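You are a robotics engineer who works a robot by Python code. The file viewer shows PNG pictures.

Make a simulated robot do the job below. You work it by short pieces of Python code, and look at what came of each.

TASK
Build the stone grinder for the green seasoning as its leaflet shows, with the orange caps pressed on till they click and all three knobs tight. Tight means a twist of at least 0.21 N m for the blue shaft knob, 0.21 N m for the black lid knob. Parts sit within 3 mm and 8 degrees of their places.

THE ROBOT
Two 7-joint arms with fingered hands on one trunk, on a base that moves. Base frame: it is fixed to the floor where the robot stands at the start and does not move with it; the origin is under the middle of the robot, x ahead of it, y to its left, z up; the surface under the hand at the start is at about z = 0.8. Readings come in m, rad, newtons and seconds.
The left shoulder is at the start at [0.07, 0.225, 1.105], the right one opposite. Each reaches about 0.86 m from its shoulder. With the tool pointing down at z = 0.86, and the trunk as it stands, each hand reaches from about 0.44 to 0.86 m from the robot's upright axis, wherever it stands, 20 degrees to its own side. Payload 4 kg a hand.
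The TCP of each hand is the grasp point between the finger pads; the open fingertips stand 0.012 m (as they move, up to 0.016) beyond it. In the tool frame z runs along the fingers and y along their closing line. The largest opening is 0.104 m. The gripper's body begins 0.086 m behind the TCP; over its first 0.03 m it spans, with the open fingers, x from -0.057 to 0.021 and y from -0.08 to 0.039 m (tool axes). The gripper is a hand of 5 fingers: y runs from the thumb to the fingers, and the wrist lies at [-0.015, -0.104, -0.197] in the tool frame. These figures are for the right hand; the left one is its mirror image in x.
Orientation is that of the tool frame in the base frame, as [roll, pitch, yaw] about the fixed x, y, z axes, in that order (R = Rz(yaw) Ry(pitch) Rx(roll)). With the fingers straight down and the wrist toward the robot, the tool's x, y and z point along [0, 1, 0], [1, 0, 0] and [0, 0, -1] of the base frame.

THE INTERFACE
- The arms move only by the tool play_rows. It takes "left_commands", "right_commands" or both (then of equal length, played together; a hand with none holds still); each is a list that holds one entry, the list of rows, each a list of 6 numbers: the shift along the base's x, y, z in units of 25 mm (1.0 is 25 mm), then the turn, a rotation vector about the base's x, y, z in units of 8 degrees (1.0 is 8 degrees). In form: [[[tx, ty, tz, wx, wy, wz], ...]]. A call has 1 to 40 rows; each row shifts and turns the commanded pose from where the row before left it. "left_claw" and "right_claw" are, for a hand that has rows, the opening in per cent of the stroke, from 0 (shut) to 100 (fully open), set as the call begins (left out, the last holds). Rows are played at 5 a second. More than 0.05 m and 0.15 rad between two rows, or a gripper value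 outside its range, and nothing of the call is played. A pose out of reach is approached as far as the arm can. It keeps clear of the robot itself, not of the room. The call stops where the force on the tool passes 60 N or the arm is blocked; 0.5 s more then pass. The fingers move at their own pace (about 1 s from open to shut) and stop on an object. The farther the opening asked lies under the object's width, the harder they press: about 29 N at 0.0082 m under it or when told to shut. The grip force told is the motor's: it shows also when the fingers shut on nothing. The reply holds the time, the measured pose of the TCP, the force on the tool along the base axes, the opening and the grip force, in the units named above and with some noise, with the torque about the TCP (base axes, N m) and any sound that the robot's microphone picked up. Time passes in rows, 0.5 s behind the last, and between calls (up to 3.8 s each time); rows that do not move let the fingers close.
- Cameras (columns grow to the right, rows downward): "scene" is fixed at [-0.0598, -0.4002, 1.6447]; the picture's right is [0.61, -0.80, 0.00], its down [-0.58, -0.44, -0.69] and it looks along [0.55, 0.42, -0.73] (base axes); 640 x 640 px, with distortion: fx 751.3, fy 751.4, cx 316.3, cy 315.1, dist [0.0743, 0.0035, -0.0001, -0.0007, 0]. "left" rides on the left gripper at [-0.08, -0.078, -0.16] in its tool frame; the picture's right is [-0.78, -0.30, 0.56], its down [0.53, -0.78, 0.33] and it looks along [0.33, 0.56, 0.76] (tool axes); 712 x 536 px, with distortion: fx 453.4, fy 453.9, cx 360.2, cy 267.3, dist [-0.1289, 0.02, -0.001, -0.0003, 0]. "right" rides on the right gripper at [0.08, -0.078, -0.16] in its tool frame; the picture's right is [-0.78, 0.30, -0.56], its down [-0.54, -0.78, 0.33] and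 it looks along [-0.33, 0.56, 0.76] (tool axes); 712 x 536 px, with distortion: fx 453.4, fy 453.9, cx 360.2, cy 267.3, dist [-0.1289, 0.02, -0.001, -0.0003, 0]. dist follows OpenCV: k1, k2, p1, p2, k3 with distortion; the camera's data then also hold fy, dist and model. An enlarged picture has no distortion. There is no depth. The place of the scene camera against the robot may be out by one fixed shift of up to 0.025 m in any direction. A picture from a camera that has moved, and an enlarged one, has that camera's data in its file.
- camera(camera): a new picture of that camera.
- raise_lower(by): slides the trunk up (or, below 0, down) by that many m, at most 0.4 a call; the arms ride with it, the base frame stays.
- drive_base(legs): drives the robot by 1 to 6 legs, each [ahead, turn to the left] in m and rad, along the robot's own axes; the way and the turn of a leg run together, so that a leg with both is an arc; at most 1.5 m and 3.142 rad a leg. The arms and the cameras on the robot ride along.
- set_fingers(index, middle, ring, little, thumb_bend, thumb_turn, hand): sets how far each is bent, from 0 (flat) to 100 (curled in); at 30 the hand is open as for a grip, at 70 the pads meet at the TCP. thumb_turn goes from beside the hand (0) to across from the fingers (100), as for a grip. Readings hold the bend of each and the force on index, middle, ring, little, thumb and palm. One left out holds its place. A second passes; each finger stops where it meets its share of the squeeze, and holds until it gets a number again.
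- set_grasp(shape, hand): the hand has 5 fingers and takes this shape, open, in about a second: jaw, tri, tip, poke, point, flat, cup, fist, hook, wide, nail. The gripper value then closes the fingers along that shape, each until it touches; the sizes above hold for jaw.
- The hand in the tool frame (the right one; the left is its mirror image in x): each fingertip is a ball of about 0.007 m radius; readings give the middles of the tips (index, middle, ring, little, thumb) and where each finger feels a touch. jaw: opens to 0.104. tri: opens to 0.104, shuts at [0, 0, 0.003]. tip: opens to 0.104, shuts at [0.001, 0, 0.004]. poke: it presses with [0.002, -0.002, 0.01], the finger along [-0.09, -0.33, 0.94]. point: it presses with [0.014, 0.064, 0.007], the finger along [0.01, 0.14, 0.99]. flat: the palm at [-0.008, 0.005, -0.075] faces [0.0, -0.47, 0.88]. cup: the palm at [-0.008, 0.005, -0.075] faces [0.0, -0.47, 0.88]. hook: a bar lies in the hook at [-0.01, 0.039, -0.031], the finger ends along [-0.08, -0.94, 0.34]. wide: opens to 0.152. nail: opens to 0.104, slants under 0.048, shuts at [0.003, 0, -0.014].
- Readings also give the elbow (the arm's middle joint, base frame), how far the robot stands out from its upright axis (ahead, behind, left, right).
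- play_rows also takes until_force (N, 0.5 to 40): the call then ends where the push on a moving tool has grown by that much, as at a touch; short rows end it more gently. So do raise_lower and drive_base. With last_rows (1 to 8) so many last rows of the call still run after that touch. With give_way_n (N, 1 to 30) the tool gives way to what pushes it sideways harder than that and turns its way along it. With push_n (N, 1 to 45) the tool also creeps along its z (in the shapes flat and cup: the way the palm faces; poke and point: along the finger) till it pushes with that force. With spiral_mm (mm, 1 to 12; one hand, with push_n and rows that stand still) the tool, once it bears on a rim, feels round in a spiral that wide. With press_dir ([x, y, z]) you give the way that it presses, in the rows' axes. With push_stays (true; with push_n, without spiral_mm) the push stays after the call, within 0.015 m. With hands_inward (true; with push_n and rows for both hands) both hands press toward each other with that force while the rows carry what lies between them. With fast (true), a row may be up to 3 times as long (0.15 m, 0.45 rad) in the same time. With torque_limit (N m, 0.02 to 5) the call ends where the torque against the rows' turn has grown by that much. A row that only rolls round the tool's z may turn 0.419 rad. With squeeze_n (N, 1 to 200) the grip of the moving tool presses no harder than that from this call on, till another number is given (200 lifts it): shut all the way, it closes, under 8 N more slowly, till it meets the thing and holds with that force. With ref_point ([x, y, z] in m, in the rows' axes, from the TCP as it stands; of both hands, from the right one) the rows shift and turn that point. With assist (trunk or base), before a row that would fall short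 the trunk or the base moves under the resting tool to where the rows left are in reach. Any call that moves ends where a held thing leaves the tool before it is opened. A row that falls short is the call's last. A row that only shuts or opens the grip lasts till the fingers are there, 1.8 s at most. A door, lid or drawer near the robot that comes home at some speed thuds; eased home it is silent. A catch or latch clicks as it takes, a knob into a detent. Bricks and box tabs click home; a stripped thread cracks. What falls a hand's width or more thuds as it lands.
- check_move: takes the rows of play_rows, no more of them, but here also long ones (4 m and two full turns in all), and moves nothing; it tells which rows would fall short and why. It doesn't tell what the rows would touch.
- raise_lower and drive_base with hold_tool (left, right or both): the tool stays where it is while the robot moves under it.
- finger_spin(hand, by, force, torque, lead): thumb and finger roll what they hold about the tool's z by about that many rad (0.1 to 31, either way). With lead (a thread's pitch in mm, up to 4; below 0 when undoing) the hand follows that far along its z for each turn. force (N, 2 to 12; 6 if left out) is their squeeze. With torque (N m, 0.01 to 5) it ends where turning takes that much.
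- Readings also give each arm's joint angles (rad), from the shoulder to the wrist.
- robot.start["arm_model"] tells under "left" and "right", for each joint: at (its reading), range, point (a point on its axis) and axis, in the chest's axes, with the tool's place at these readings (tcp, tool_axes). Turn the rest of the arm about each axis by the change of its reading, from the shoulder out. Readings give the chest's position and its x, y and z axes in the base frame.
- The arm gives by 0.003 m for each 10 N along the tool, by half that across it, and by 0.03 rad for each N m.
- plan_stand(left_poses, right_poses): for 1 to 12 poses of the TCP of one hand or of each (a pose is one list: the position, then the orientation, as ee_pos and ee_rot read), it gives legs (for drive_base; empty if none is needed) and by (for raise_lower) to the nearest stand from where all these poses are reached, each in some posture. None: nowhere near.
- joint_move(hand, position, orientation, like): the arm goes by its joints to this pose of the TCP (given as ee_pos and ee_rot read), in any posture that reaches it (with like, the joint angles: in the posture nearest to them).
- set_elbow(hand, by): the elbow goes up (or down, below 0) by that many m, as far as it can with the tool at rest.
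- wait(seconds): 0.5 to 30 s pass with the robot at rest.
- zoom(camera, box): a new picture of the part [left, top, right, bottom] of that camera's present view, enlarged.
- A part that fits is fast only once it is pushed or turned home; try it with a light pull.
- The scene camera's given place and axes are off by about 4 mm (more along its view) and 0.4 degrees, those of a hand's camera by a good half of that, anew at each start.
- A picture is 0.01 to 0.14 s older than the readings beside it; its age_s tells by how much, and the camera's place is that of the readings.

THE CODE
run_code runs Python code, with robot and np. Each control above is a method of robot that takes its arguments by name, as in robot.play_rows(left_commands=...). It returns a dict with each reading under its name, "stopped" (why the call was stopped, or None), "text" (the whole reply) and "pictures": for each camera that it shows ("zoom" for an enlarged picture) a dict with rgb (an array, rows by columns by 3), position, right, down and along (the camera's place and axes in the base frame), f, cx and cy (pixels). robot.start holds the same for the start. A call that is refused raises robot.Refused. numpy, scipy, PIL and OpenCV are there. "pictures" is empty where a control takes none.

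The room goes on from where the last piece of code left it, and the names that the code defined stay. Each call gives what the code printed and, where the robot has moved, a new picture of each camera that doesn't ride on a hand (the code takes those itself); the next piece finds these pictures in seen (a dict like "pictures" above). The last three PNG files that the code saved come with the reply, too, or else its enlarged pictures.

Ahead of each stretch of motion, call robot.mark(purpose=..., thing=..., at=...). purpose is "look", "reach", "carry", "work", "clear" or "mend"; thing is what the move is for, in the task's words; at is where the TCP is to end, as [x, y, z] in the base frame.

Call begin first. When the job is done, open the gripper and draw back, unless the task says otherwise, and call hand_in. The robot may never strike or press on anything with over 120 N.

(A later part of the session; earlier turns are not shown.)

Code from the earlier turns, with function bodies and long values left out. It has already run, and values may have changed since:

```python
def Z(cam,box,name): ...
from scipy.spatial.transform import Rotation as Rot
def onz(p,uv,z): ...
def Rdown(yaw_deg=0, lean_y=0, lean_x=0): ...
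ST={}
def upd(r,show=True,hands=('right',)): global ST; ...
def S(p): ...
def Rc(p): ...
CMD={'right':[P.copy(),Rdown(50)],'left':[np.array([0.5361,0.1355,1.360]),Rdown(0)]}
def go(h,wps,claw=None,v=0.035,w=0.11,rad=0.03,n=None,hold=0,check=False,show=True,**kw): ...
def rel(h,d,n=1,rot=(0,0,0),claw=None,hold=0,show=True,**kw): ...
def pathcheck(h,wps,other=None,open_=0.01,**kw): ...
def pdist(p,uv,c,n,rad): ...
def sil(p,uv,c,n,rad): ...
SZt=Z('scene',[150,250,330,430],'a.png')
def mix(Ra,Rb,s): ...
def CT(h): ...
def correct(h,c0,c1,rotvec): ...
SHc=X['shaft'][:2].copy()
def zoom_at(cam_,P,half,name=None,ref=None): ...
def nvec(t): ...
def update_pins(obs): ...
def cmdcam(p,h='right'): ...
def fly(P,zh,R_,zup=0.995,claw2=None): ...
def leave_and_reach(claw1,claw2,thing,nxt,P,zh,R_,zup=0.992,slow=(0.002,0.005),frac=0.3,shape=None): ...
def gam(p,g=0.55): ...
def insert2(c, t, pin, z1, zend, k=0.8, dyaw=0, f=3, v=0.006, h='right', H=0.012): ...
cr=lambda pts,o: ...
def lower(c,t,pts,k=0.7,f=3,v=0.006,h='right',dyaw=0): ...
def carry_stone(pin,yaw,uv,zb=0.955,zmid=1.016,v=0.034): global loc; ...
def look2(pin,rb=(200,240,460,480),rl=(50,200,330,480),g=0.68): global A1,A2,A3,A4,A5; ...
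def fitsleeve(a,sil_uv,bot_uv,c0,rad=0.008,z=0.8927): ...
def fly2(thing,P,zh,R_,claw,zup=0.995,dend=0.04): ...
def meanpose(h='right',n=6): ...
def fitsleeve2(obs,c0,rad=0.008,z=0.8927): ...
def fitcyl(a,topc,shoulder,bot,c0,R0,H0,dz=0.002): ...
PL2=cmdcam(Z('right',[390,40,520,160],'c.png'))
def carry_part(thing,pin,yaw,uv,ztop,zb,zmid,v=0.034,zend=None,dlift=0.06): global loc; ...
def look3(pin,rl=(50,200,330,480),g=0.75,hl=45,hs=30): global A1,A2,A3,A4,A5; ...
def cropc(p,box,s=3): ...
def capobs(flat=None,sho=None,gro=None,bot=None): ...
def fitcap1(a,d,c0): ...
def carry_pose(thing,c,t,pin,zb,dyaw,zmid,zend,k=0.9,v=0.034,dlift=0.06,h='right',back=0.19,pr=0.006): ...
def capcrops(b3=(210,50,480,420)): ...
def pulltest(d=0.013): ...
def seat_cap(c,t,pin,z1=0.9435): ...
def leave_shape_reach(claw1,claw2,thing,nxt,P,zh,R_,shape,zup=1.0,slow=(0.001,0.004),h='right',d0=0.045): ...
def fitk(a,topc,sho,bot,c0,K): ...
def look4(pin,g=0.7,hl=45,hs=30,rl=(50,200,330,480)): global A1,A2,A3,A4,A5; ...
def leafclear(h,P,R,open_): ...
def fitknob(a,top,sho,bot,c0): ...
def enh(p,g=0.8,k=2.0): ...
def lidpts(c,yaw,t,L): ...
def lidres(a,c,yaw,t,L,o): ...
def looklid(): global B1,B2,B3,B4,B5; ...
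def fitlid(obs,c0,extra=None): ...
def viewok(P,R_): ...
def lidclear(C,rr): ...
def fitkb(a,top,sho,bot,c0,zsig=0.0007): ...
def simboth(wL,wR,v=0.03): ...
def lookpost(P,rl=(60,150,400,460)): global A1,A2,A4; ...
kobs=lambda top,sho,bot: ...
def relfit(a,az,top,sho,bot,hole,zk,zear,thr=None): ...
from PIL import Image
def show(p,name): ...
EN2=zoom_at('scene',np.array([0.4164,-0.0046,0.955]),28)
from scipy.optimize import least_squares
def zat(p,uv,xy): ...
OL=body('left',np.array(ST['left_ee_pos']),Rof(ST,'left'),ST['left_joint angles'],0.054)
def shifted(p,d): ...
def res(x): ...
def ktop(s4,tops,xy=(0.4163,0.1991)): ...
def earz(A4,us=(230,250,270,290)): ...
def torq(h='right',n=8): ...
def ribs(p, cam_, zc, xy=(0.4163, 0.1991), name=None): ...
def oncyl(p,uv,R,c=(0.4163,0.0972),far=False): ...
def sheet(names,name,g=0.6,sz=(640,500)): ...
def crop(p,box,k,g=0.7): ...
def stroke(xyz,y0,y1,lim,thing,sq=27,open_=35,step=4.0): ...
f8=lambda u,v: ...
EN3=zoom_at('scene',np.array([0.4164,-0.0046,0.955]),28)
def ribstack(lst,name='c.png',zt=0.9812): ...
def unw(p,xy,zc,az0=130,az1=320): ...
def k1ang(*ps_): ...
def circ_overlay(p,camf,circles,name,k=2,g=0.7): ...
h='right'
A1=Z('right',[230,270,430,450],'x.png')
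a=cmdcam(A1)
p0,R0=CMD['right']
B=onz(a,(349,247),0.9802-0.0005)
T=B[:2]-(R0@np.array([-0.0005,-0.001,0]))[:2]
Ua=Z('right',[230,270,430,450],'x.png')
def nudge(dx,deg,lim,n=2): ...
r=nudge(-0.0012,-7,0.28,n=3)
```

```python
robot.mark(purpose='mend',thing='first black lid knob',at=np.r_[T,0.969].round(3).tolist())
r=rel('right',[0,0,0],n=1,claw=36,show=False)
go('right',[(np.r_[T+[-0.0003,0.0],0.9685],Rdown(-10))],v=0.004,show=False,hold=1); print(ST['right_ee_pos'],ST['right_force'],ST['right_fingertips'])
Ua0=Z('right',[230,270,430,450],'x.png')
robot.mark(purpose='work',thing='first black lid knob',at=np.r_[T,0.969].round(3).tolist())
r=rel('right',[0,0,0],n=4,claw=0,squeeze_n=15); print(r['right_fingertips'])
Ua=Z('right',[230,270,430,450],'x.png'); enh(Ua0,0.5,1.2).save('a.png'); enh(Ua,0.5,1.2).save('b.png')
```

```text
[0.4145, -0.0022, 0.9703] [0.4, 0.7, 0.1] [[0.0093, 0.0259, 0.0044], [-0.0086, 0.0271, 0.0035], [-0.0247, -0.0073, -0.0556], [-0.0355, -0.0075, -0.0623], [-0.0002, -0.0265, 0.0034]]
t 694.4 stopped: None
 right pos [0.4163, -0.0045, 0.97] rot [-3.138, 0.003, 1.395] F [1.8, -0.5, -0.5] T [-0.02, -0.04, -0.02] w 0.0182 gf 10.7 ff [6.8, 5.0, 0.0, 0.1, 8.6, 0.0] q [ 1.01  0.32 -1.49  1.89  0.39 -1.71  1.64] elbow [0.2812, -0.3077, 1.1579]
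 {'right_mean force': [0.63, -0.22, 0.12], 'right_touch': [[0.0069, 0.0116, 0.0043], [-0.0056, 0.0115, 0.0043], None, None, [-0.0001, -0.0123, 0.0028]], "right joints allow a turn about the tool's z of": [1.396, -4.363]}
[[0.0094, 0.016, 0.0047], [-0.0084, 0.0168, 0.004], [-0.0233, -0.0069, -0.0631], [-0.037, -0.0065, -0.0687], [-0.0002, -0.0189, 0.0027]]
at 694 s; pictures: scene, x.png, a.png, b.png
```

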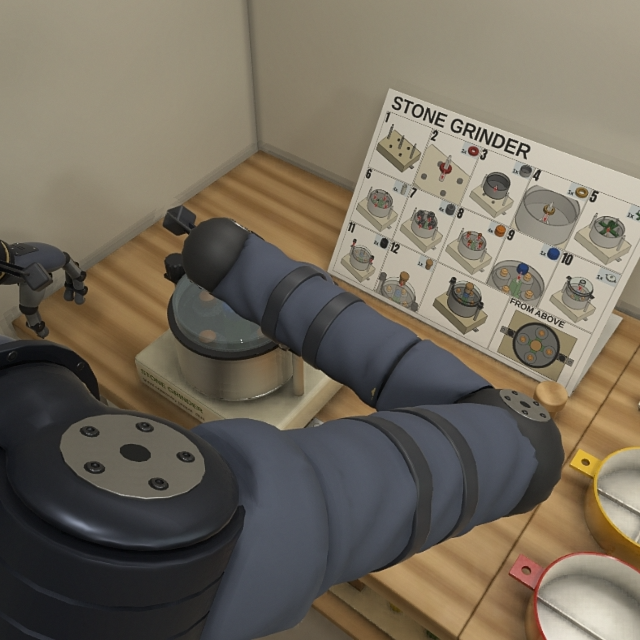

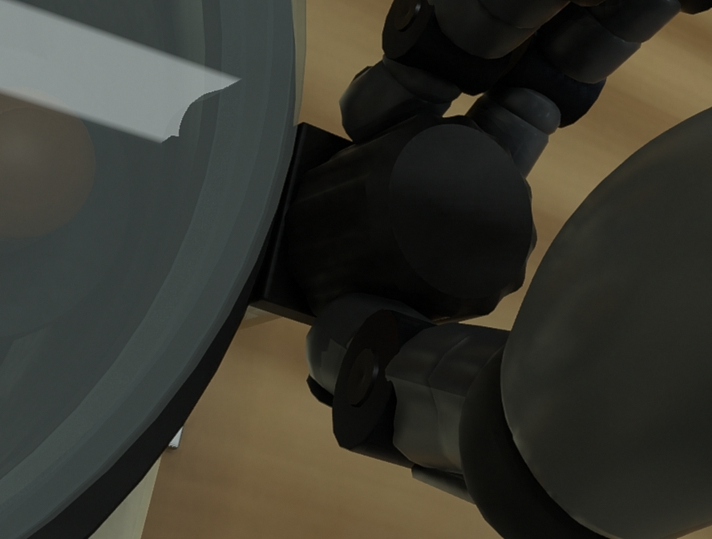

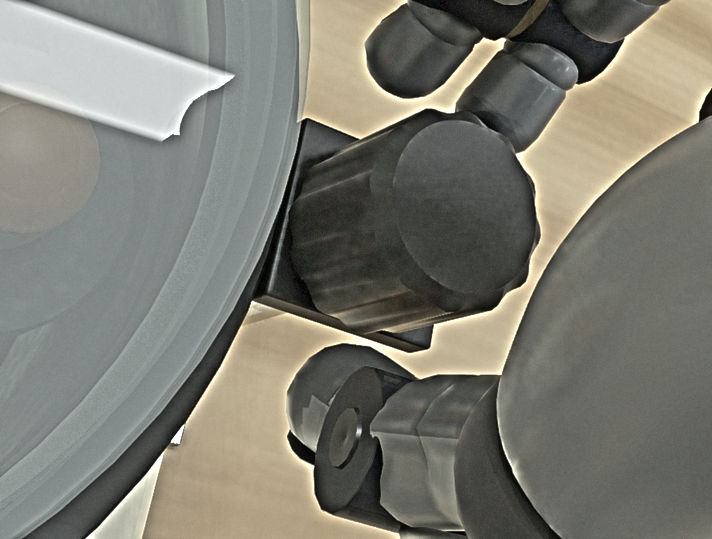

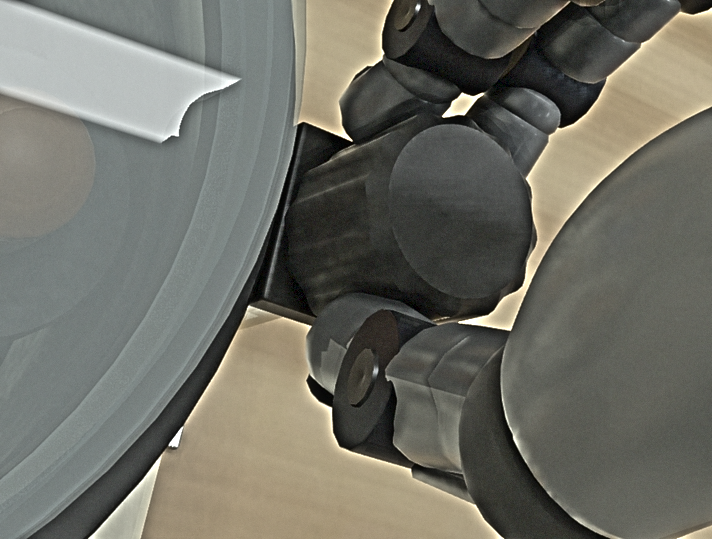

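```python
for i,(dx,dg) in enumerate(((-0.001,-6),(-0.0008,-4),(-0.0008,-3),(-0.0008,-3))):
    r=nudge(dx,dg,0.3-max(0,ST['right_ft_torque'][2])); print('  gf',r['right_gripper_force'],r['right_grip_width'])
    if r['stopped'] or r['right_ft_torque'][2]>0.28 or r['right_fingertips'][4][0]<-0.0042 or r['right_fingertips'][4][1]>-0.0158: break
Ub=Z('right',[230,270,430,450],'x.png'); enh(Ub,0.5,1.2).save('b.png')
```

```text
None T [0.13, 0.14, 0.03] F [2.69, 2.63, 1.64] idx [0.0098, 0.0155, 0.0052] mid [-0.0091, 0.017, 0.0045] th [0.0003, -0.0168, 0.0014] ff [8.5, 6.2, 0.1, 0.0, 1.3, 0.1] [0.4145, -0.004, 0.9693] {}
  gf 14.7 0.0184
None T [0.03, -0.02, 0.09] F [3.84, 3.32, 0.2] idx [0.0102, 0.0148, 0.004] mid [-0.0091, 0.017, 0.0045] th [-0.0023, -0.0147, 0.0019] ff [9.0, 5.9, 0.0, 0.0, 13.0, 0.0] [0.4145, -0.0043, 0.9692] {}
  gf 14.9 0.0176
at 696 s; pictures: scene, x.png, b.png
```

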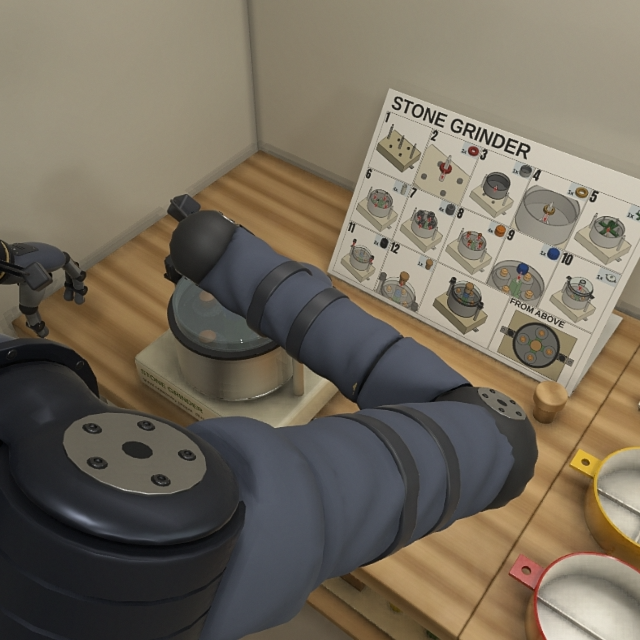

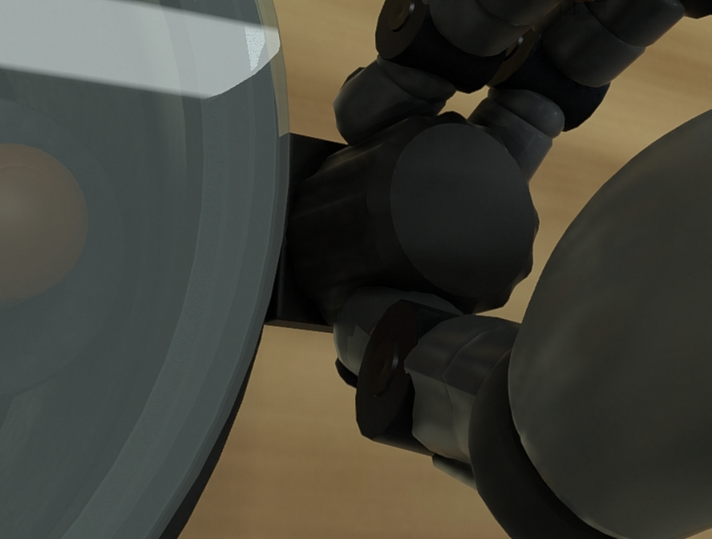

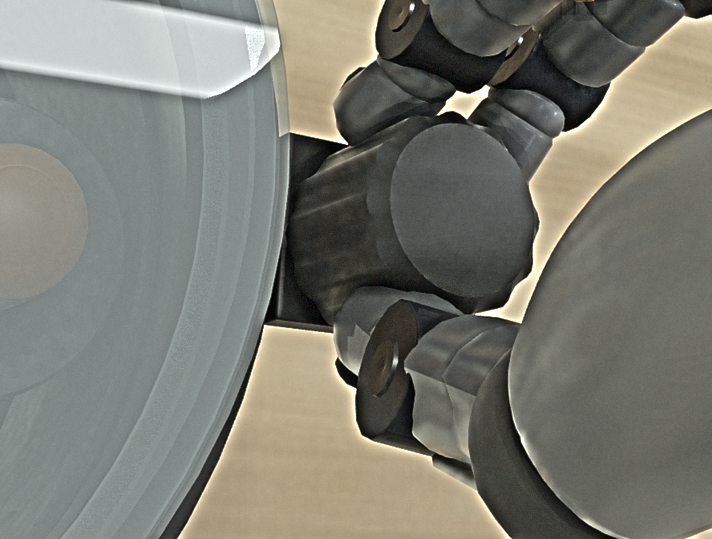

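```python
robot.mark(purpose='clear',thing='first black lid knob',at=np.r_[T,0.969].round(3).tolist())
r=rel('right',[0,0.001,0],n=1,claw=37)
sT=S(SZt)
h2=lambda L:[(u/2-0.5,v/2-0.5) for u,v in L]
rim_out=h2([(146,470),(152,400),(165,560),(230,660),(330,728),(450,765),(560,775),(680,765),(800,732),(920,668),(1010,580),(1058,480),(1060,400),(460,142),(560,122),(640,118),(695,120)])
bot_out=h2([(245,912),(300,975),(380,1026),(480,1060),(600,1075),(720,1065),(840,1028),(940,968),(1005,903)])
def res(x):
    c=x[:3]; t=x[3:5]; n=nvec(t)
    return np.r_[pdist(sT,rim_out,c,t,x[5]),pdist(sT,bot_out,c-n*x[6],t,x[5]),(x[0]-0.4163)/0.0006,(x[1]-0.0972)/0.0006]
s=least_squares(res,[0.4163,0.0972,0.949,0,0,0.083,0.083],x_scale=0.001); print(s.x.round(4),np.degrees(s.x[3:5]),s.fun.round(1))
sheet(['RZ15','RZ17','RZ18'],'a.png',0.8); sheet(['SZp','R7','R8'],'b.png',0.8); sheet(['SZq','SZr','SZs'],'c.png',0.8)
```

```text
t 696.9 stopped: None
 right pos [0.4136, -0.0042, 0.9692] rot [-3.137, -0.002, 1.221] F [0.4, 0.6, 0.0] T [0.02, -0.01, 0.0] w 0.0213 gf 0.1 ff [0.9, 0.0, 0.1, 0.1, 0.3, 0.1] q [ 0.98  0.26 -1.46  1.85  0.37 -1.83  1.75] elbow [0.2786, -0.2945, 1.1477]
 {'right_touch': [[0.007, 0.0123, 0.0056], None, None, None, None], "right joints allow a turn about the tool's z of": [1.222, -4.538]}
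[0.4163 0.0972 0.949  0.0039 0.0043 0.0829 0.084 ] [0.2258 0.2443] [-1.4  0.9 -1.8  0.8  1.5  0.5 -0.3 -0.7 -0.6 -0.2  0.3  0.8 -1.1  0.2  0.2 -0.1  0.2  0.7  1.   0.1 -1.  -0.8 -0.3  0.4  0.5  0.4 -0.   0. ]
at 697 s; pictures: scene, a.png, b.png, c.png
```

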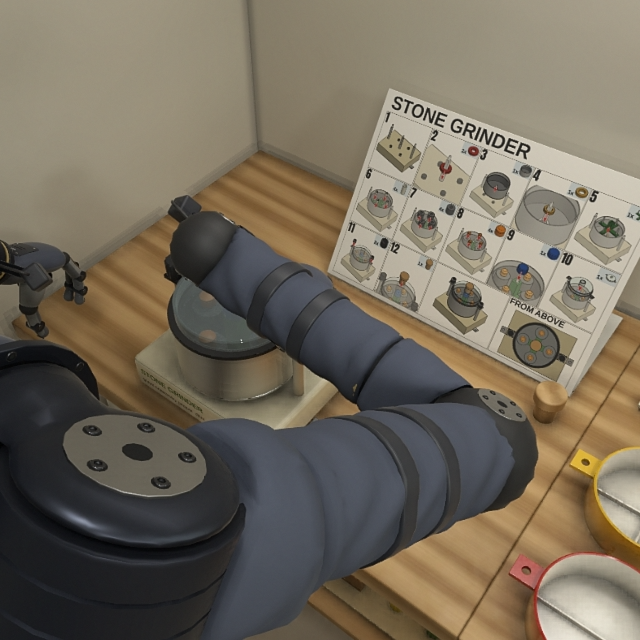

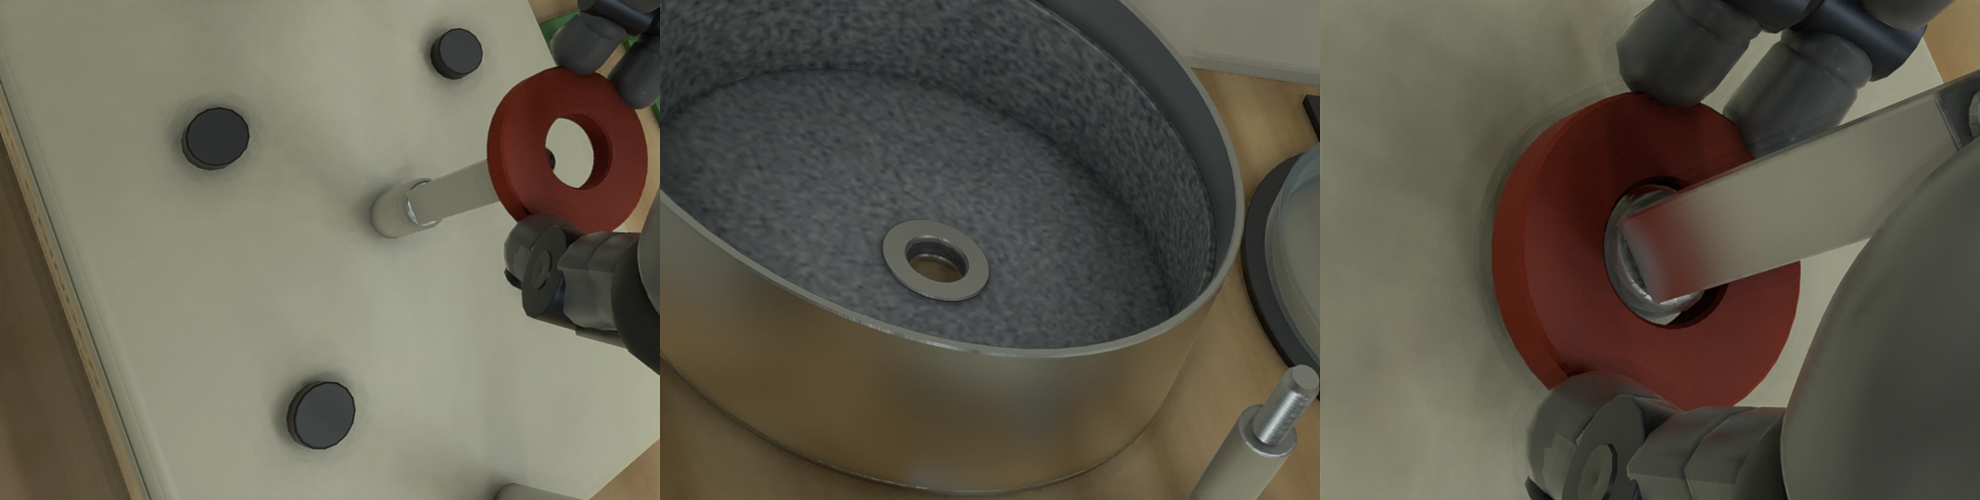

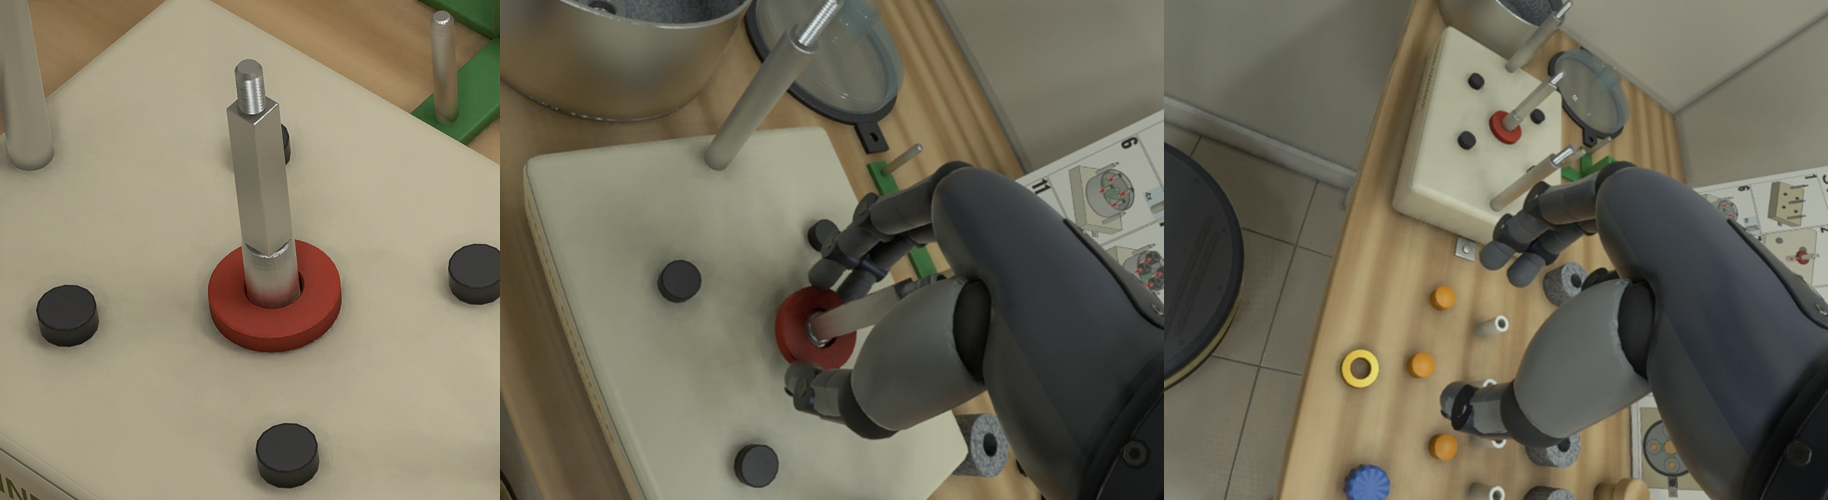

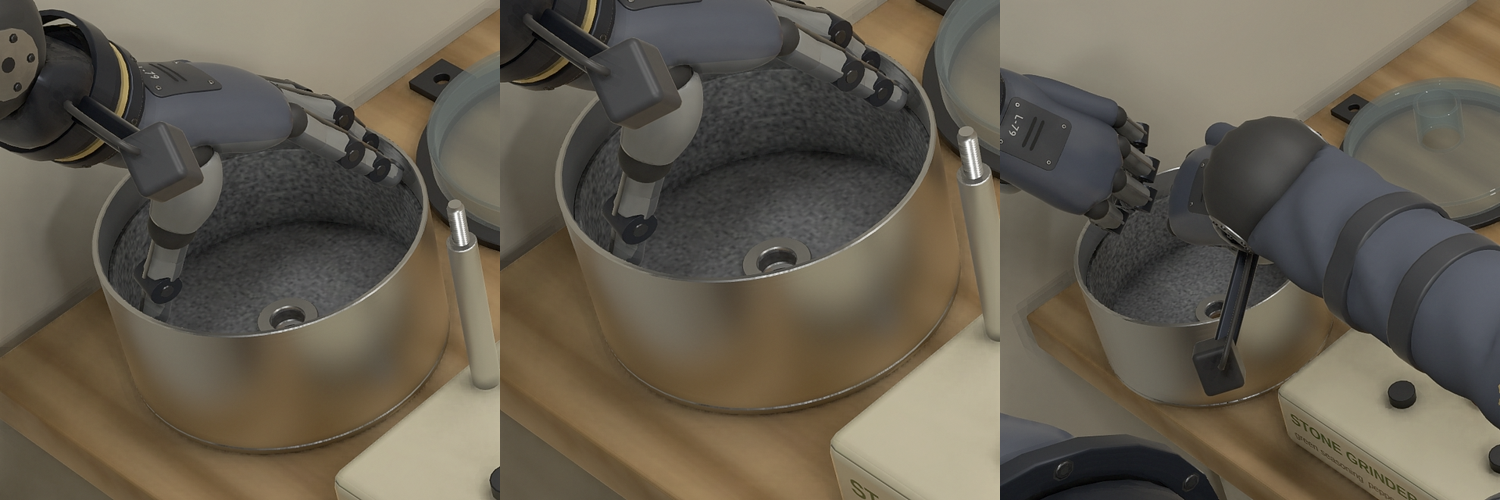

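```python
PS=zoom_at('scene',np.array([0.622,-0.267,0.825]),30); Image.fromarray(gam(PS,0.8)).save('a.png')
CS=zoom_at('scene',np.array([0.4163,0.0972,0.995]),30); Image.fromarray(gam(CS,0.8)).save('x.png')
CR=zoom_at('right',np.array([0.4163,0.0972,0.995]),90); enh(CR,0.8,1.5).save('c.png')
Image.fromarray(gam(PS,0.8)).save('a.png'); enh(CS,0.8,1.5).save('b.png'); enh(CR,0.8,1.5).save('c.png')
```

```text
at 697 s; pictures: a.png, b.png, c.png
```

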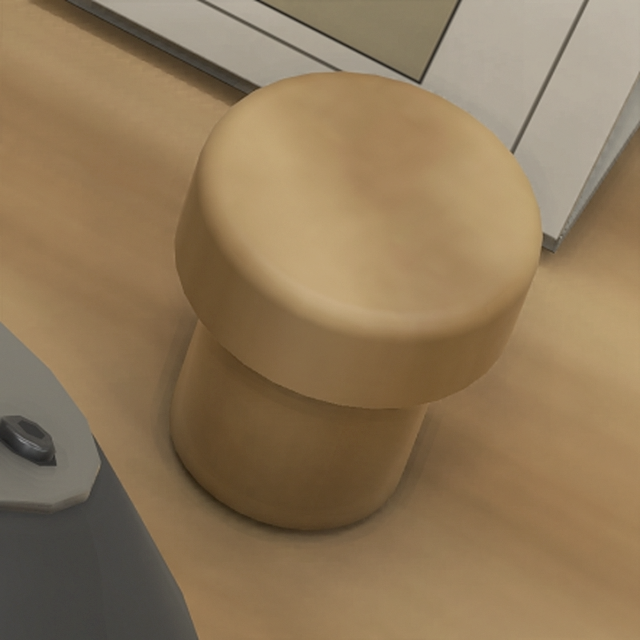

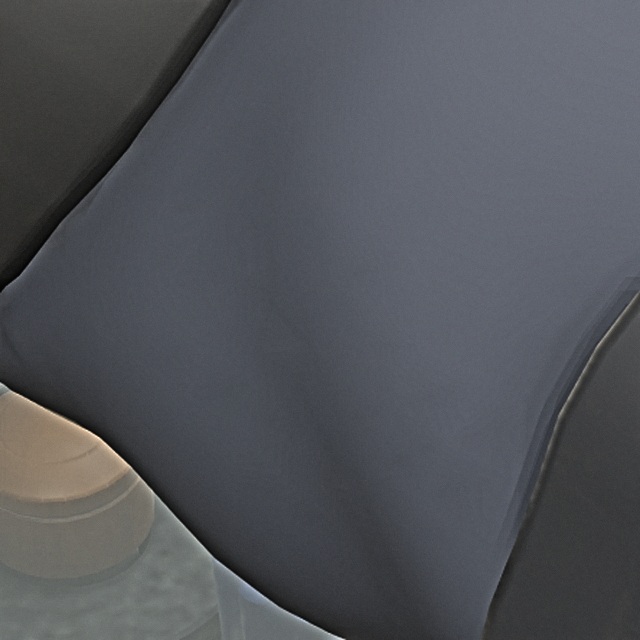

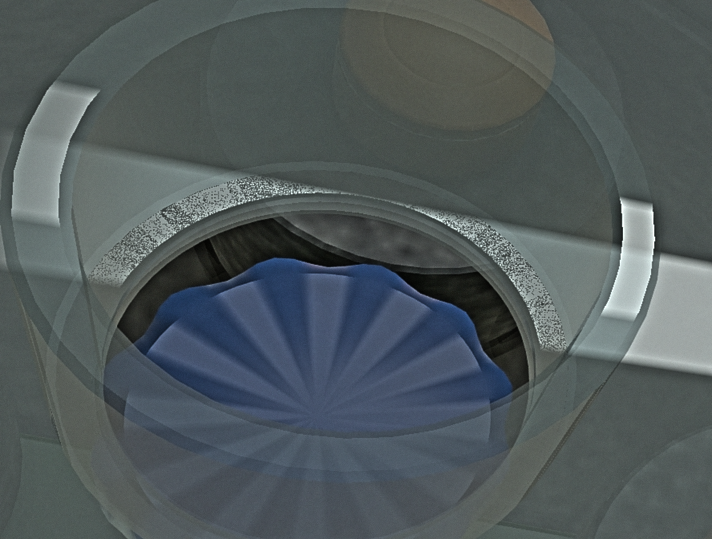

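```python
sP=S(PS); z0=np.zeros(2); up=np.array([0,0,1.])
obs=[(sP,dict(hl=[(178,270),(205,328),(260,375),(330,403),(400,408),(450,393),(495,362)],ht=[(205,150),(240,102),(300,74),(370,74),(440,97),(500,140),(535,195)],sb=[(172,430),(190,472),(240,513),(310,530),(365,518),(398,483)],ss=[(196,322),(176,390),(428,405),(410,455)],hs=[(186,205),(528,290)])),
     (PL2,dict(hl=[(270,215),(278,260),(310,312),(355,357),(410,381)],ht=[(340,118),(370,105),(420,122),(470,172),(505,228),(515,275)],sb=[(158,365),(172,405),(205,443),(245,463)],ss=[(270,236),(175,325),(375,374),(275,453)],hs=[(305,150),(470,348)]))]
def res(x):
    cx,cy,Rh,Rs,zl,zt_=x[:6]; o=[]
    for i,(p,d) in enumerate(obs):
        c=np.r_[cx,cy,0.8]+(np.r_[x[6:8],0] if i else 0)
        o+=[pdist(p,d['hl'],c+up*zl,z0,Rh)/2,pdist(p,d['ht'],c+up*(zt_-0.0007),z0,Rh-0.0007)/2,pdist(p,d['sb'],c+up*0.0004,z0,Rs-0.0004)/2,sil(p,d['ss'],c,up,Rs),sil(p,d['hs'],c,up,Rh)]
    return np.r_[np.concatenate(o),x[6:8]/0.002]
s=least_squares(res,[0.622,-0.267,0.021,0.015,0.033,0.05,0,0],x_scale=0.001); print(s.x.round(4)); print(s.fun.round(1))
PG=dict(zip(('x','y','Rh','Rs','zl','H'),s.x[:6]))
a=Rc(CR)
inner=[(60,200),(75,135),(100,92),(170,40),(300,8),(450,35),(560,110),(612,190),(622,250),(605,315),(540,385),(450,425),(360,437),(250,420),(150,360),(85,280)]
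outer=[(12,205),(25,130),(52,83),(652,205),(654,255),(637,320),(560,410),(450,465),(350,482),(230,462),(110,395),(40,305)]
s=least_squares(lambda c: np.r_[pdist(a,inner,c,z0,0.0158),pdist(a,outer,c,z0,0.0189)],[0.4163,0.0972,1.011],x_scale=0.001); print(s.x.round(4),s.fun.round(0))
```

```text
[ 0.6217 -0.2678  0.021   0.0147  0.036   0.0519  0.0007  0.0019]
[-0.5  0.5  0.4  0.4  0.3 -1.1 -0.4  1.2 -0.8 -0.6 -1.2 -1.6 -1.1 -0.4 -0.4 -1.4 -1.9 -1.7 -0.3  1.4  1.  -0.1 -0.   0.3 -1.2 -0.4 -0.6  0.9 -0.2
 -0.5 -0.   2.7  0.8  1.5  0.9  1.8  0.7  1.2  1.   0.4  1.  -0.  -0.7  0.7  0.7  0.4  1.   0.3  0.9]
[0.4148 0.0959 1.0112] [ 10.  10.  11.   5.  -1.  -6.  -6.   2.   8.  10.   7.   4.   3.   3.  -2.   0.  -8.  -4.  -3.  -4.  -4.  -4.  -6.  -2.   2.   0.  -5. -11.]
at 697 s; pictures: none, as the robot has not moved
```

```python
P=np.array([0.6217,-0.2672,0.848])
r=leave_and_reach(39,57,'first black lid knob','wooden plug',P,0.882,Rdown(8),zup=1.003)
G1=Z('right',[200,240,460,480],'x.png'); Image.fromarray(gam(G1,0.8)).save('a.png')
CS=zoom_at('scene',np.array([0.4163,0.0972,0.995]),30); enh(CS,0.8,1.5).save('b.png')
EN8=zoom_at('scene',np.array([0.4164,-0.0046,0.955]),28); k1ang(EN2,EN3,EN8)
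Image.fromarray(gam(G1,0.8)).save('a.png');enh(CS,0.8,1.5).save('b.png'); k1ang(EN2,EN3,EN8)
```

```text
({'wall': 0.329, 'pL': 0.174, 'pR': 0.025, 'sh': 0.082, 'margin': 0.12, 'err': -0.0004}, array([ 1.02,  0.63, -1.36,  1.07,  0.95, -0.65,  0.48]), array([ 0.247, -0.404,  1.182]), 16)
t 699.0 stopped: None
 right pos [0.4434, -0.0384, 1.0075] rot [-3.138, 0.002, 1.348] F [0.4, 0.1, 0.7] T [-0.02, 0.01, 0.02] w 0.0407 gf 0.0 ff [0.0, 0.1, 0.0, 0.0, 0.0, 0.0] q [ 1.06  0.4  -1.4   1.92  0.47 -1.73  1.58] elbow [0.2814, -0.3361, 1.1739]
 {"right joints allow a turn about the tool's z of": [1.396, -4.363]}
t 702.1 stopped: None
 right pos [0.6233, -0.2714, 0.8837] rot [3.14, 0.002, 1.71] F [-0.3, 0.5, -0.8] T [-0.01, -0.01, 0.0] w 0.0571 gf 0.1 ff [0.0, 0.1, 0.0, 0.0, 0.0, 0.0] q [ 1.02  0.63 -1.36  1.06  0.94 -0.65  0.48] elbow [0.2504, -0.4067, 1.1856]
 {"right joints allow a turn about the tool's z of": [1.571, -0.175]}
at 702 s; pictures: scene, a.png, b.png, c.png
```

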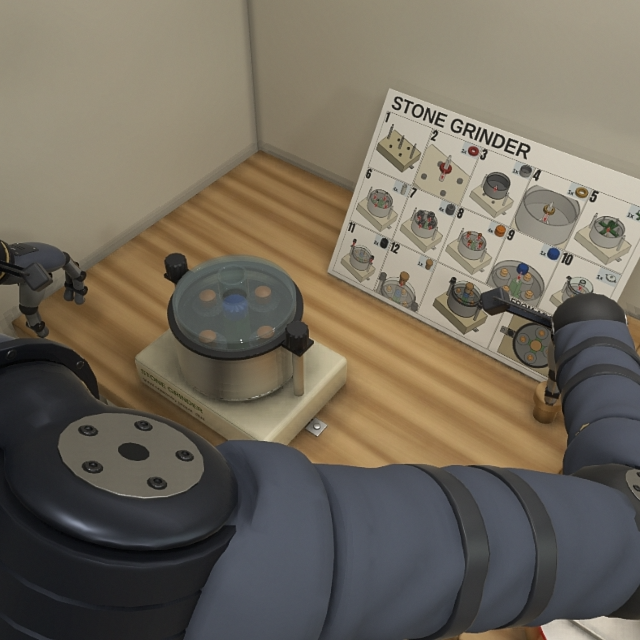

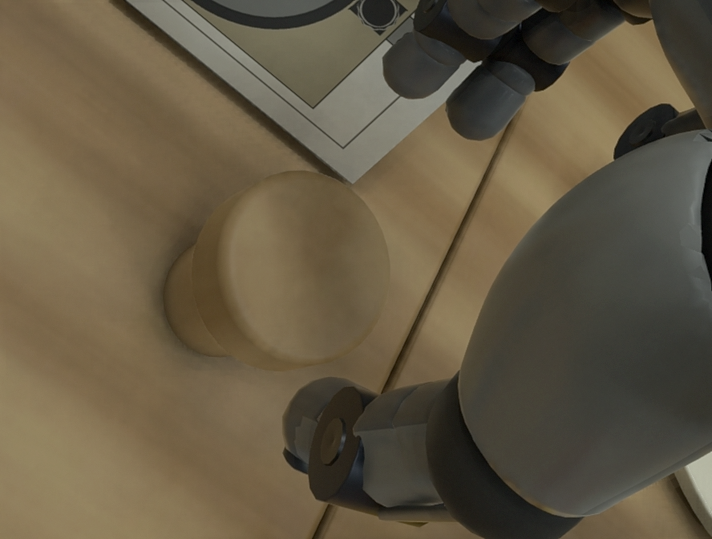

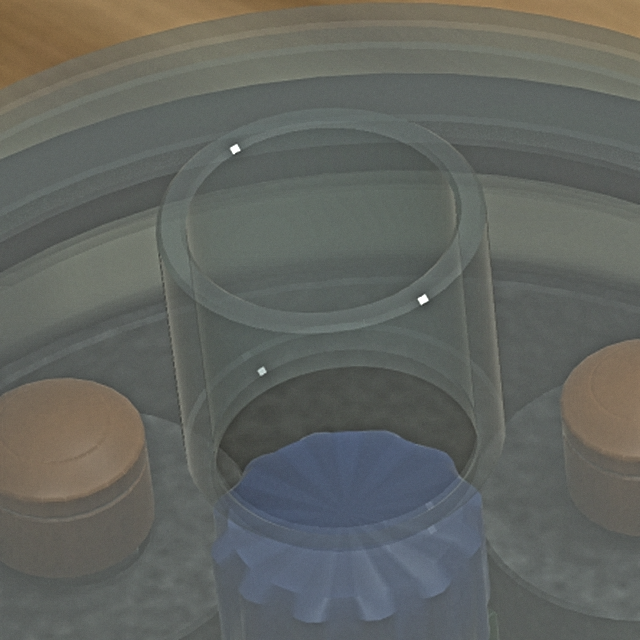

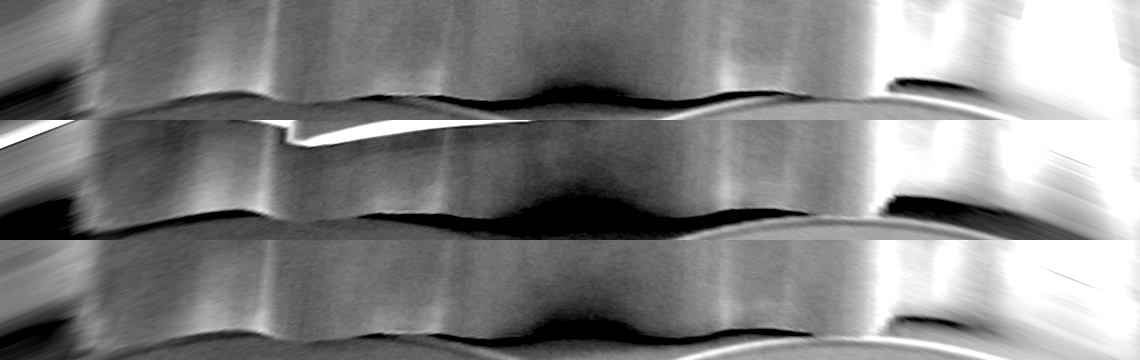

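```python
def fitplug(a,ht,hl,sb,c0,zsig=0.001,tsig=0.05,ss=()):
    def res(x):
        c=x[:3];t=x[3:5];n=nvec(t);o=[pdist(a,ht,c+n*(PG['H']-0.0007),t,PG['Rh']-0.0007)/1.5,pdist(a,hl,c+n*PG['zl'],t,PG['Rh'])/1.5]
        if sb: o.append(pdist(a,sb,c+n*0.0004,t,PG['Rs']-0.0004)/1.5)
        if ss: o.append(sil(a,ss,c,n,PG['Rs']))
        return np.r_[np.concatenate(o),(x[2]-c0[2])/zsig,t/tsig]
    s=least_squares(res,np.r_[c0,0,0],x_scale=0.001); print('bottom',s.x[:3],'tilt',np.degrees(s.x[3:]),s.fun.round(1)); return s.x[:3],s.x[3:]
a=cmdcam(G1); p0,R0=CMD['right']
c,t=fitplug(a,[(265,178),(300,170),(340,180),(372,210),(390,255),(385,300),(365,340)],[(193,255),(197,305),(220,345),(255,366)],[(165,290),(175,330),(205,354)],np.array([0.622,-0.267,0.8]),0.002,0.003)
print(R0.T@(c+[0,0,0.045]-p0))
sC=S(CS)
inner=[(186,225),(200,180),(250,142),(320,128),(390,140),(440,175),(457,220),(440,268),(390,300),(320,313),(250,301),(200,265)]
outer=[(158,222),(175,168),(235,123),(320,107),(410,123),(470,170),(487,220),(465,282),(400,322),(320,335),(235,320),(175,275)]
s=least_squares(lambda c: np.r_[pdist(sC,inner,c,z0,c[3]) if 0 else pdist(sC,inner,c[:3],z0,c[3]),pdist(sC,outer,c[:3],z0,c[4]),(c[2]-1.0108)/0.0001],[0.4163,0.0972,1.011,0.0158,0.0189],x_scale=0.001); print(s.x.round(4),s.fun.round(0))
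```

```text
bottom [ 0.6191 -0.2648  0.7999] tilt [-0.0672 -0.0408] [ 1.1 -0.   0.1 -0.2  0.1 -1.2  1.2  0.1 -0.1  0.6  0.  -0.7 -1.1  0.5 -0.1 -0.4 -0.2]
[ 0.0028 -0.0022  0.0371]
[0.4173 0.0965 1.0108 0.0156 0.0192] [-0.  4.  4.  0. -3. -4. -1.  5.  2. -1. -2. -2. -3.  5.  6.  1. -3. -5. -1.  7.  4.  0. -3. -5.  0.]
at 702 s; pictures: none, as the robot has not moved
```

```python
T=c[:2]-(R0@np.array([-0.0003,-0.0008,0]))[:2]
robot.mark(purpose='reach',thing='wooden plug',at=np.r_[T,0.848].round(3).tolist())
go('right',[(np.r_[T,0.870],None),(np.r_[T,0.8475],None)],v=0.009,rad=0.004,show=False)
r=rel('right',[0,0,0],n=4,claw=0,squeeze_n=9); print(r['right_fingertips'])
G2=Z('right',[200,240,460,480],'x.png'); Image.fromarray(gam(G2,0.8)).save('a.png')
```

```text
t 706.2 stopped: None
 right pos [0.6197, -0.266, 0.8478] rot [3.14, 0.004, 1.71] F [-0.5, -0.2, 0.5] T [0.04, -0.01, -0.01] w 0.0347 gf 9.2 ff [4.1, 4.0, 0.0, 0.0, 7.9, 0.0] q [ 0.97  0.58 -1.36  0.96  0.93 -0.58  0.46] elbow [0.25, -0.3891, 1.1674]
 {'right_mean force': [0.0, -0.04, 0.09], 'right_touch': [[0.0071, 0.0196, 0.0042], [-0.0067, 0.0206, 0.0037], None, None, [0.0003, -0.0208, 0.0028]], "right joints allow a turn about the tool's z of": [1.396, 0.0]}
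[[0.0088, 0.024, 0.004], [-0.009, 0.0244, 0.0039], [-0.0251, -0.0061, -0.0639], [-0.0361, -0.0078, -0.0691], [0.0005, -0.0259, 0.0029]]
at 706 s; pictures: scene, x.png, a.png
```

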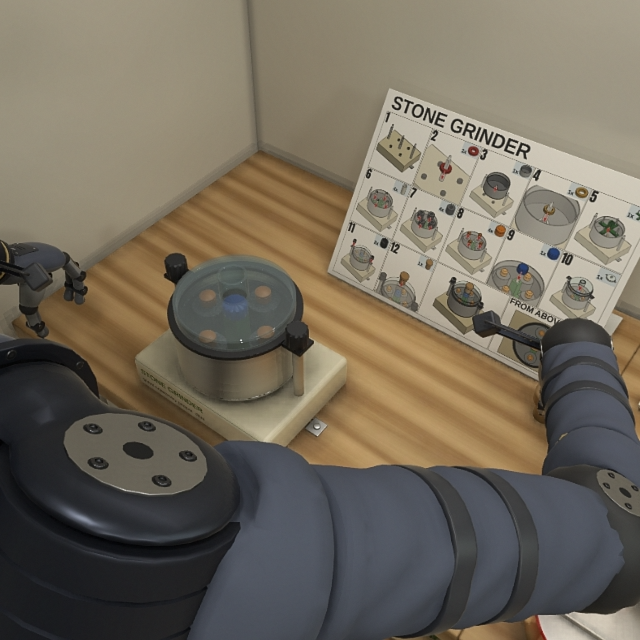

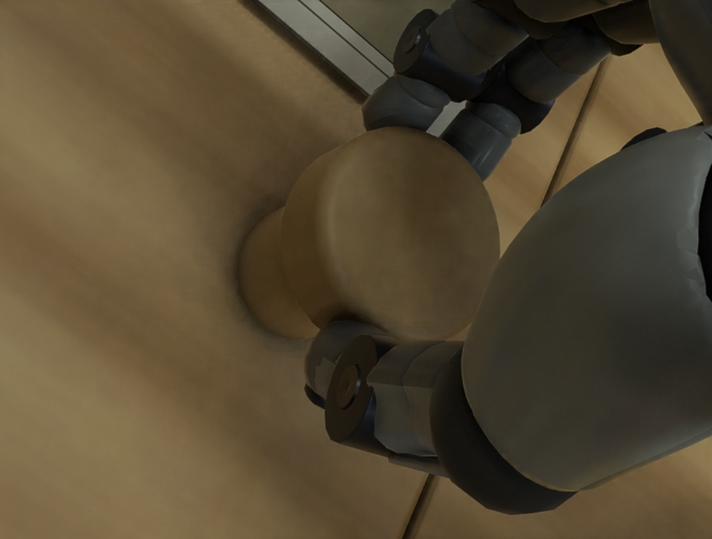

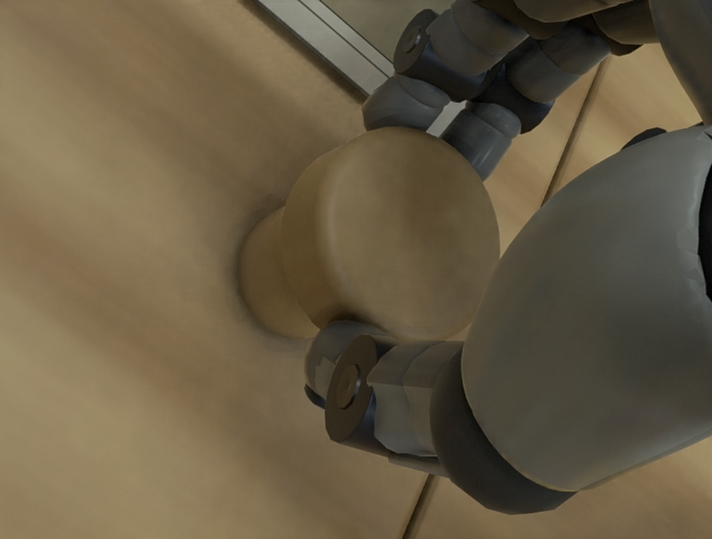

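```python
a=cmdcam(G2)
c,t=fitplug(a,[(350,140),(395,127),(440,138),(480,178),(499,235),(495,275),(455,333)],[(281,240),(287,200),(290,285),(312,322)],[(238,270),(246,238),(252,310),(290,337)],np.array([0.619,-0.265,0.8]),0.001,0.03)
CHU=np.array([0.4173,0.0965,1.0108])
tgt,R_=correct('right',c,np.r_[CHU[:2],1.018],np.array([0,0,np.radians(17)]))
p0,R0=CMD['right']
w=[(np.r_[p0[0]-0.004,p0[1]+0.003,0.905],None),(np.r_[0.52,-0.085,1.055],mix(R0,R_,0.55)),(np.r_[tgt[0]+0.005,tgt[1]-0.009,tgt[2]+0.012],R_),(tgt,R_)]
pc=pathcheck('right',w,other=OL,open_=0.04); print(pc)
assert pc[0]['margin']>0.05 and pc[0]['err']>-0.002
robot.mark(purpose='carry',thing='wooden plug',at=[0.417,0.097,1.023])
r=go('right',w,v=0.034,rad=0.025,hold=1)
A1=Z('right',[200,240,460,480],'x.png'); A4=zoom_at('scene',np.array([0.4163,0.0972,1.025]),40)
enh(A1,0.8,1.2).save('a.png'); enh(A4,0.8,1.2).save('c.png')
```

```text
bottom [ 0.6201 -0.2654  0.8003] tilt [-0.7758 -0.6054] [ 2.5 -0.3 -0.1 -0.3 -0.1 -0.6  1.6 -1.  -0.7 -0.6  0.6  0.2  0.6 -1.1  0.5  0.3 -0.5 -0.4]
({'wall': 0.295, 'pL': 0.146, 'pR': 0.083, 'sh': 0.104, 'margin': 0.53, 'err': -0.0002, 'other': 0.143}, array([ 1.22,  0.19, -1.41,  1.84,  0.68, -1.47,  1.14]), array([ 0.318, -0.267,  1.214]), 18)
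t 710.2 stopped: None
 right pos [0.4185, 0.0954, 1.065] rot [-3.14, -0.001, 2.01] F [-0.6, -0.4, -0.8] T [-0.03, -0.01, 0.0] w 0.0347 gf 8.8 ff [4.2, 4.0, 0.1, 0.1, 7.8, 0.0] q [ 1.23  0.19 -1.4   1.85  0.69 -1.48  1.13] elbow [0.3214, -0.2673, 1.2104]
 {'right_touch': [[0.0074, 0.0193, 0.0038], [-0.0074, 0.0201, 0.0036], None, None, [0.0004, -0.0208, 0.0028]], "right joints allow a turn about the tool's z of": [2.094, -2.967]}
at 710 s; pictures: scene, x.png, a.png, c.png
```

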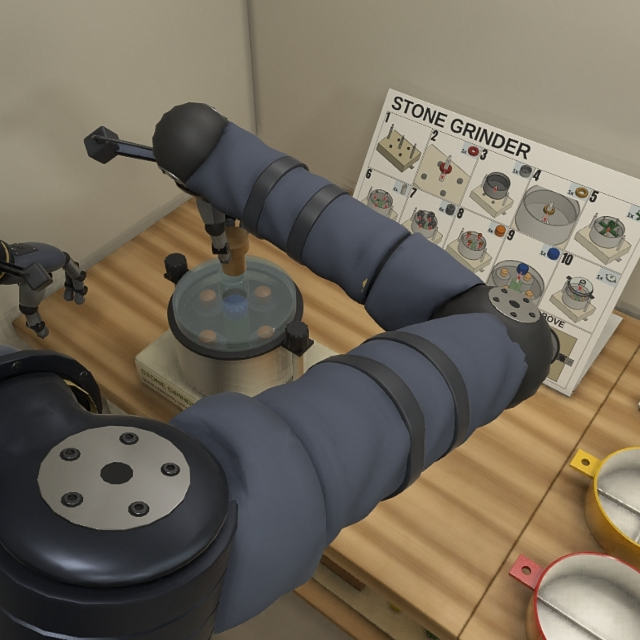

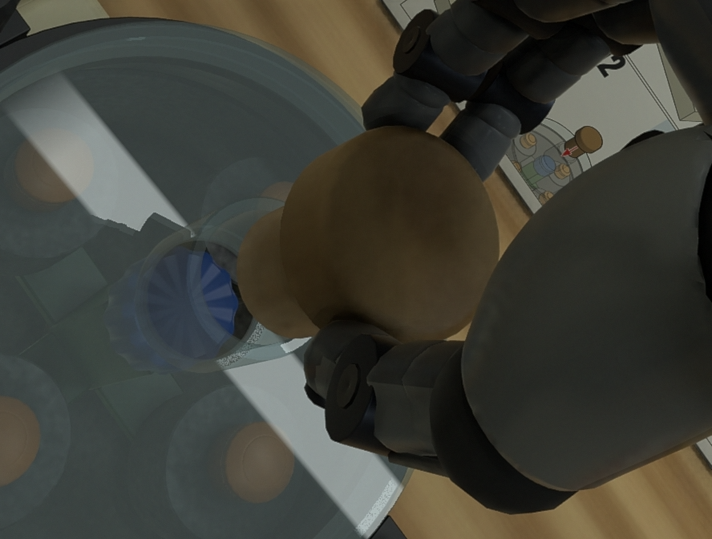

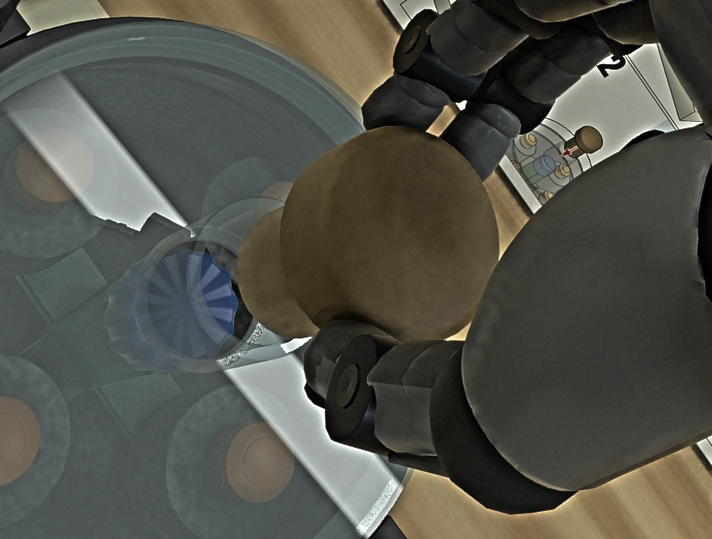

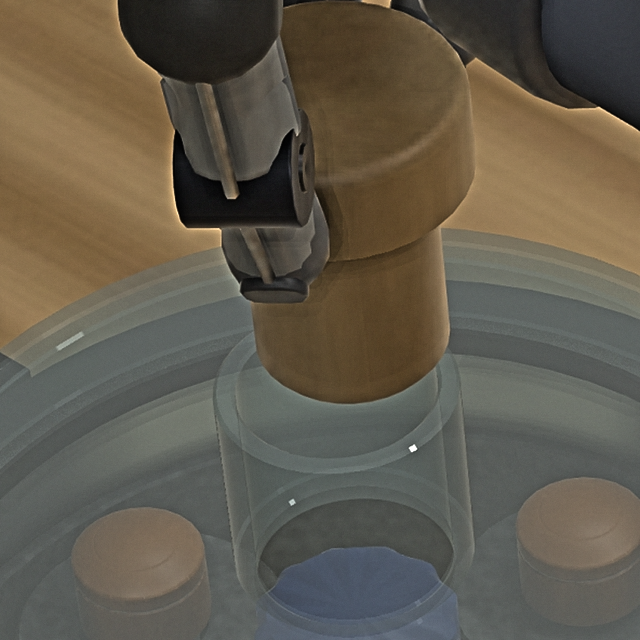

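```python
A5=Z('right',[250,300,340,390],'x.png'); enh(A5,0.7,2.0).save('b.png')
s4=S(A4)
c2,t2=fitplug(s4,[(290,8),(350,1),(410,14),(452,45),(468,80)],[(474,170),(455,208),(410,245),(360,260),(332,262)],[(258,345),(275,378),(315,398),(350,403),(400,392),(436,365),(450,335)],np.array([0.4173,0.0965,1.018]),0.001,0.05,ss=[(252,305),(441,235),(448,310)])
a=cmdcam(A1)
c1,t1=fitplug(a,[(350,139),(395,126),(440,137),(480,177),(498,235),(494,275),(455,333)],[(280,240),(286,200),(289,285),(311,322)],[(238,270),(246,238),(252,310),(290,337)],np.array([0.4173,0.0965,1.018]),0.001,0.03)
print(CMD['right'][0])
```

```text
bottom [0.4225 0.097  1.0168] tilt [ 1.0671 -0.8209] [-2.6 -1.3 -0.4  0.1  1.8 -1.2 -1.8  0.3  0.1 -0.4  1.4  0.  -1.2 -0.6 -0.6 -0.3  1.9  0.2  0.   0.1 -1.2  0.4 -0.3]
bottom [0.4172 0.0966 1.0183] tilt [-0.7458 -1.0301] [ 2.2 -0.1  0.3  0.  -0.7 -1.   1.9 -1.  -0.8 -0.5  0.7  0.1  0.5 -1.1  0.6  0.3 -0.4 -0.6]
[0.4168 0.0975 1.0652]
at 710 s; pictures: x.png, b.png
```

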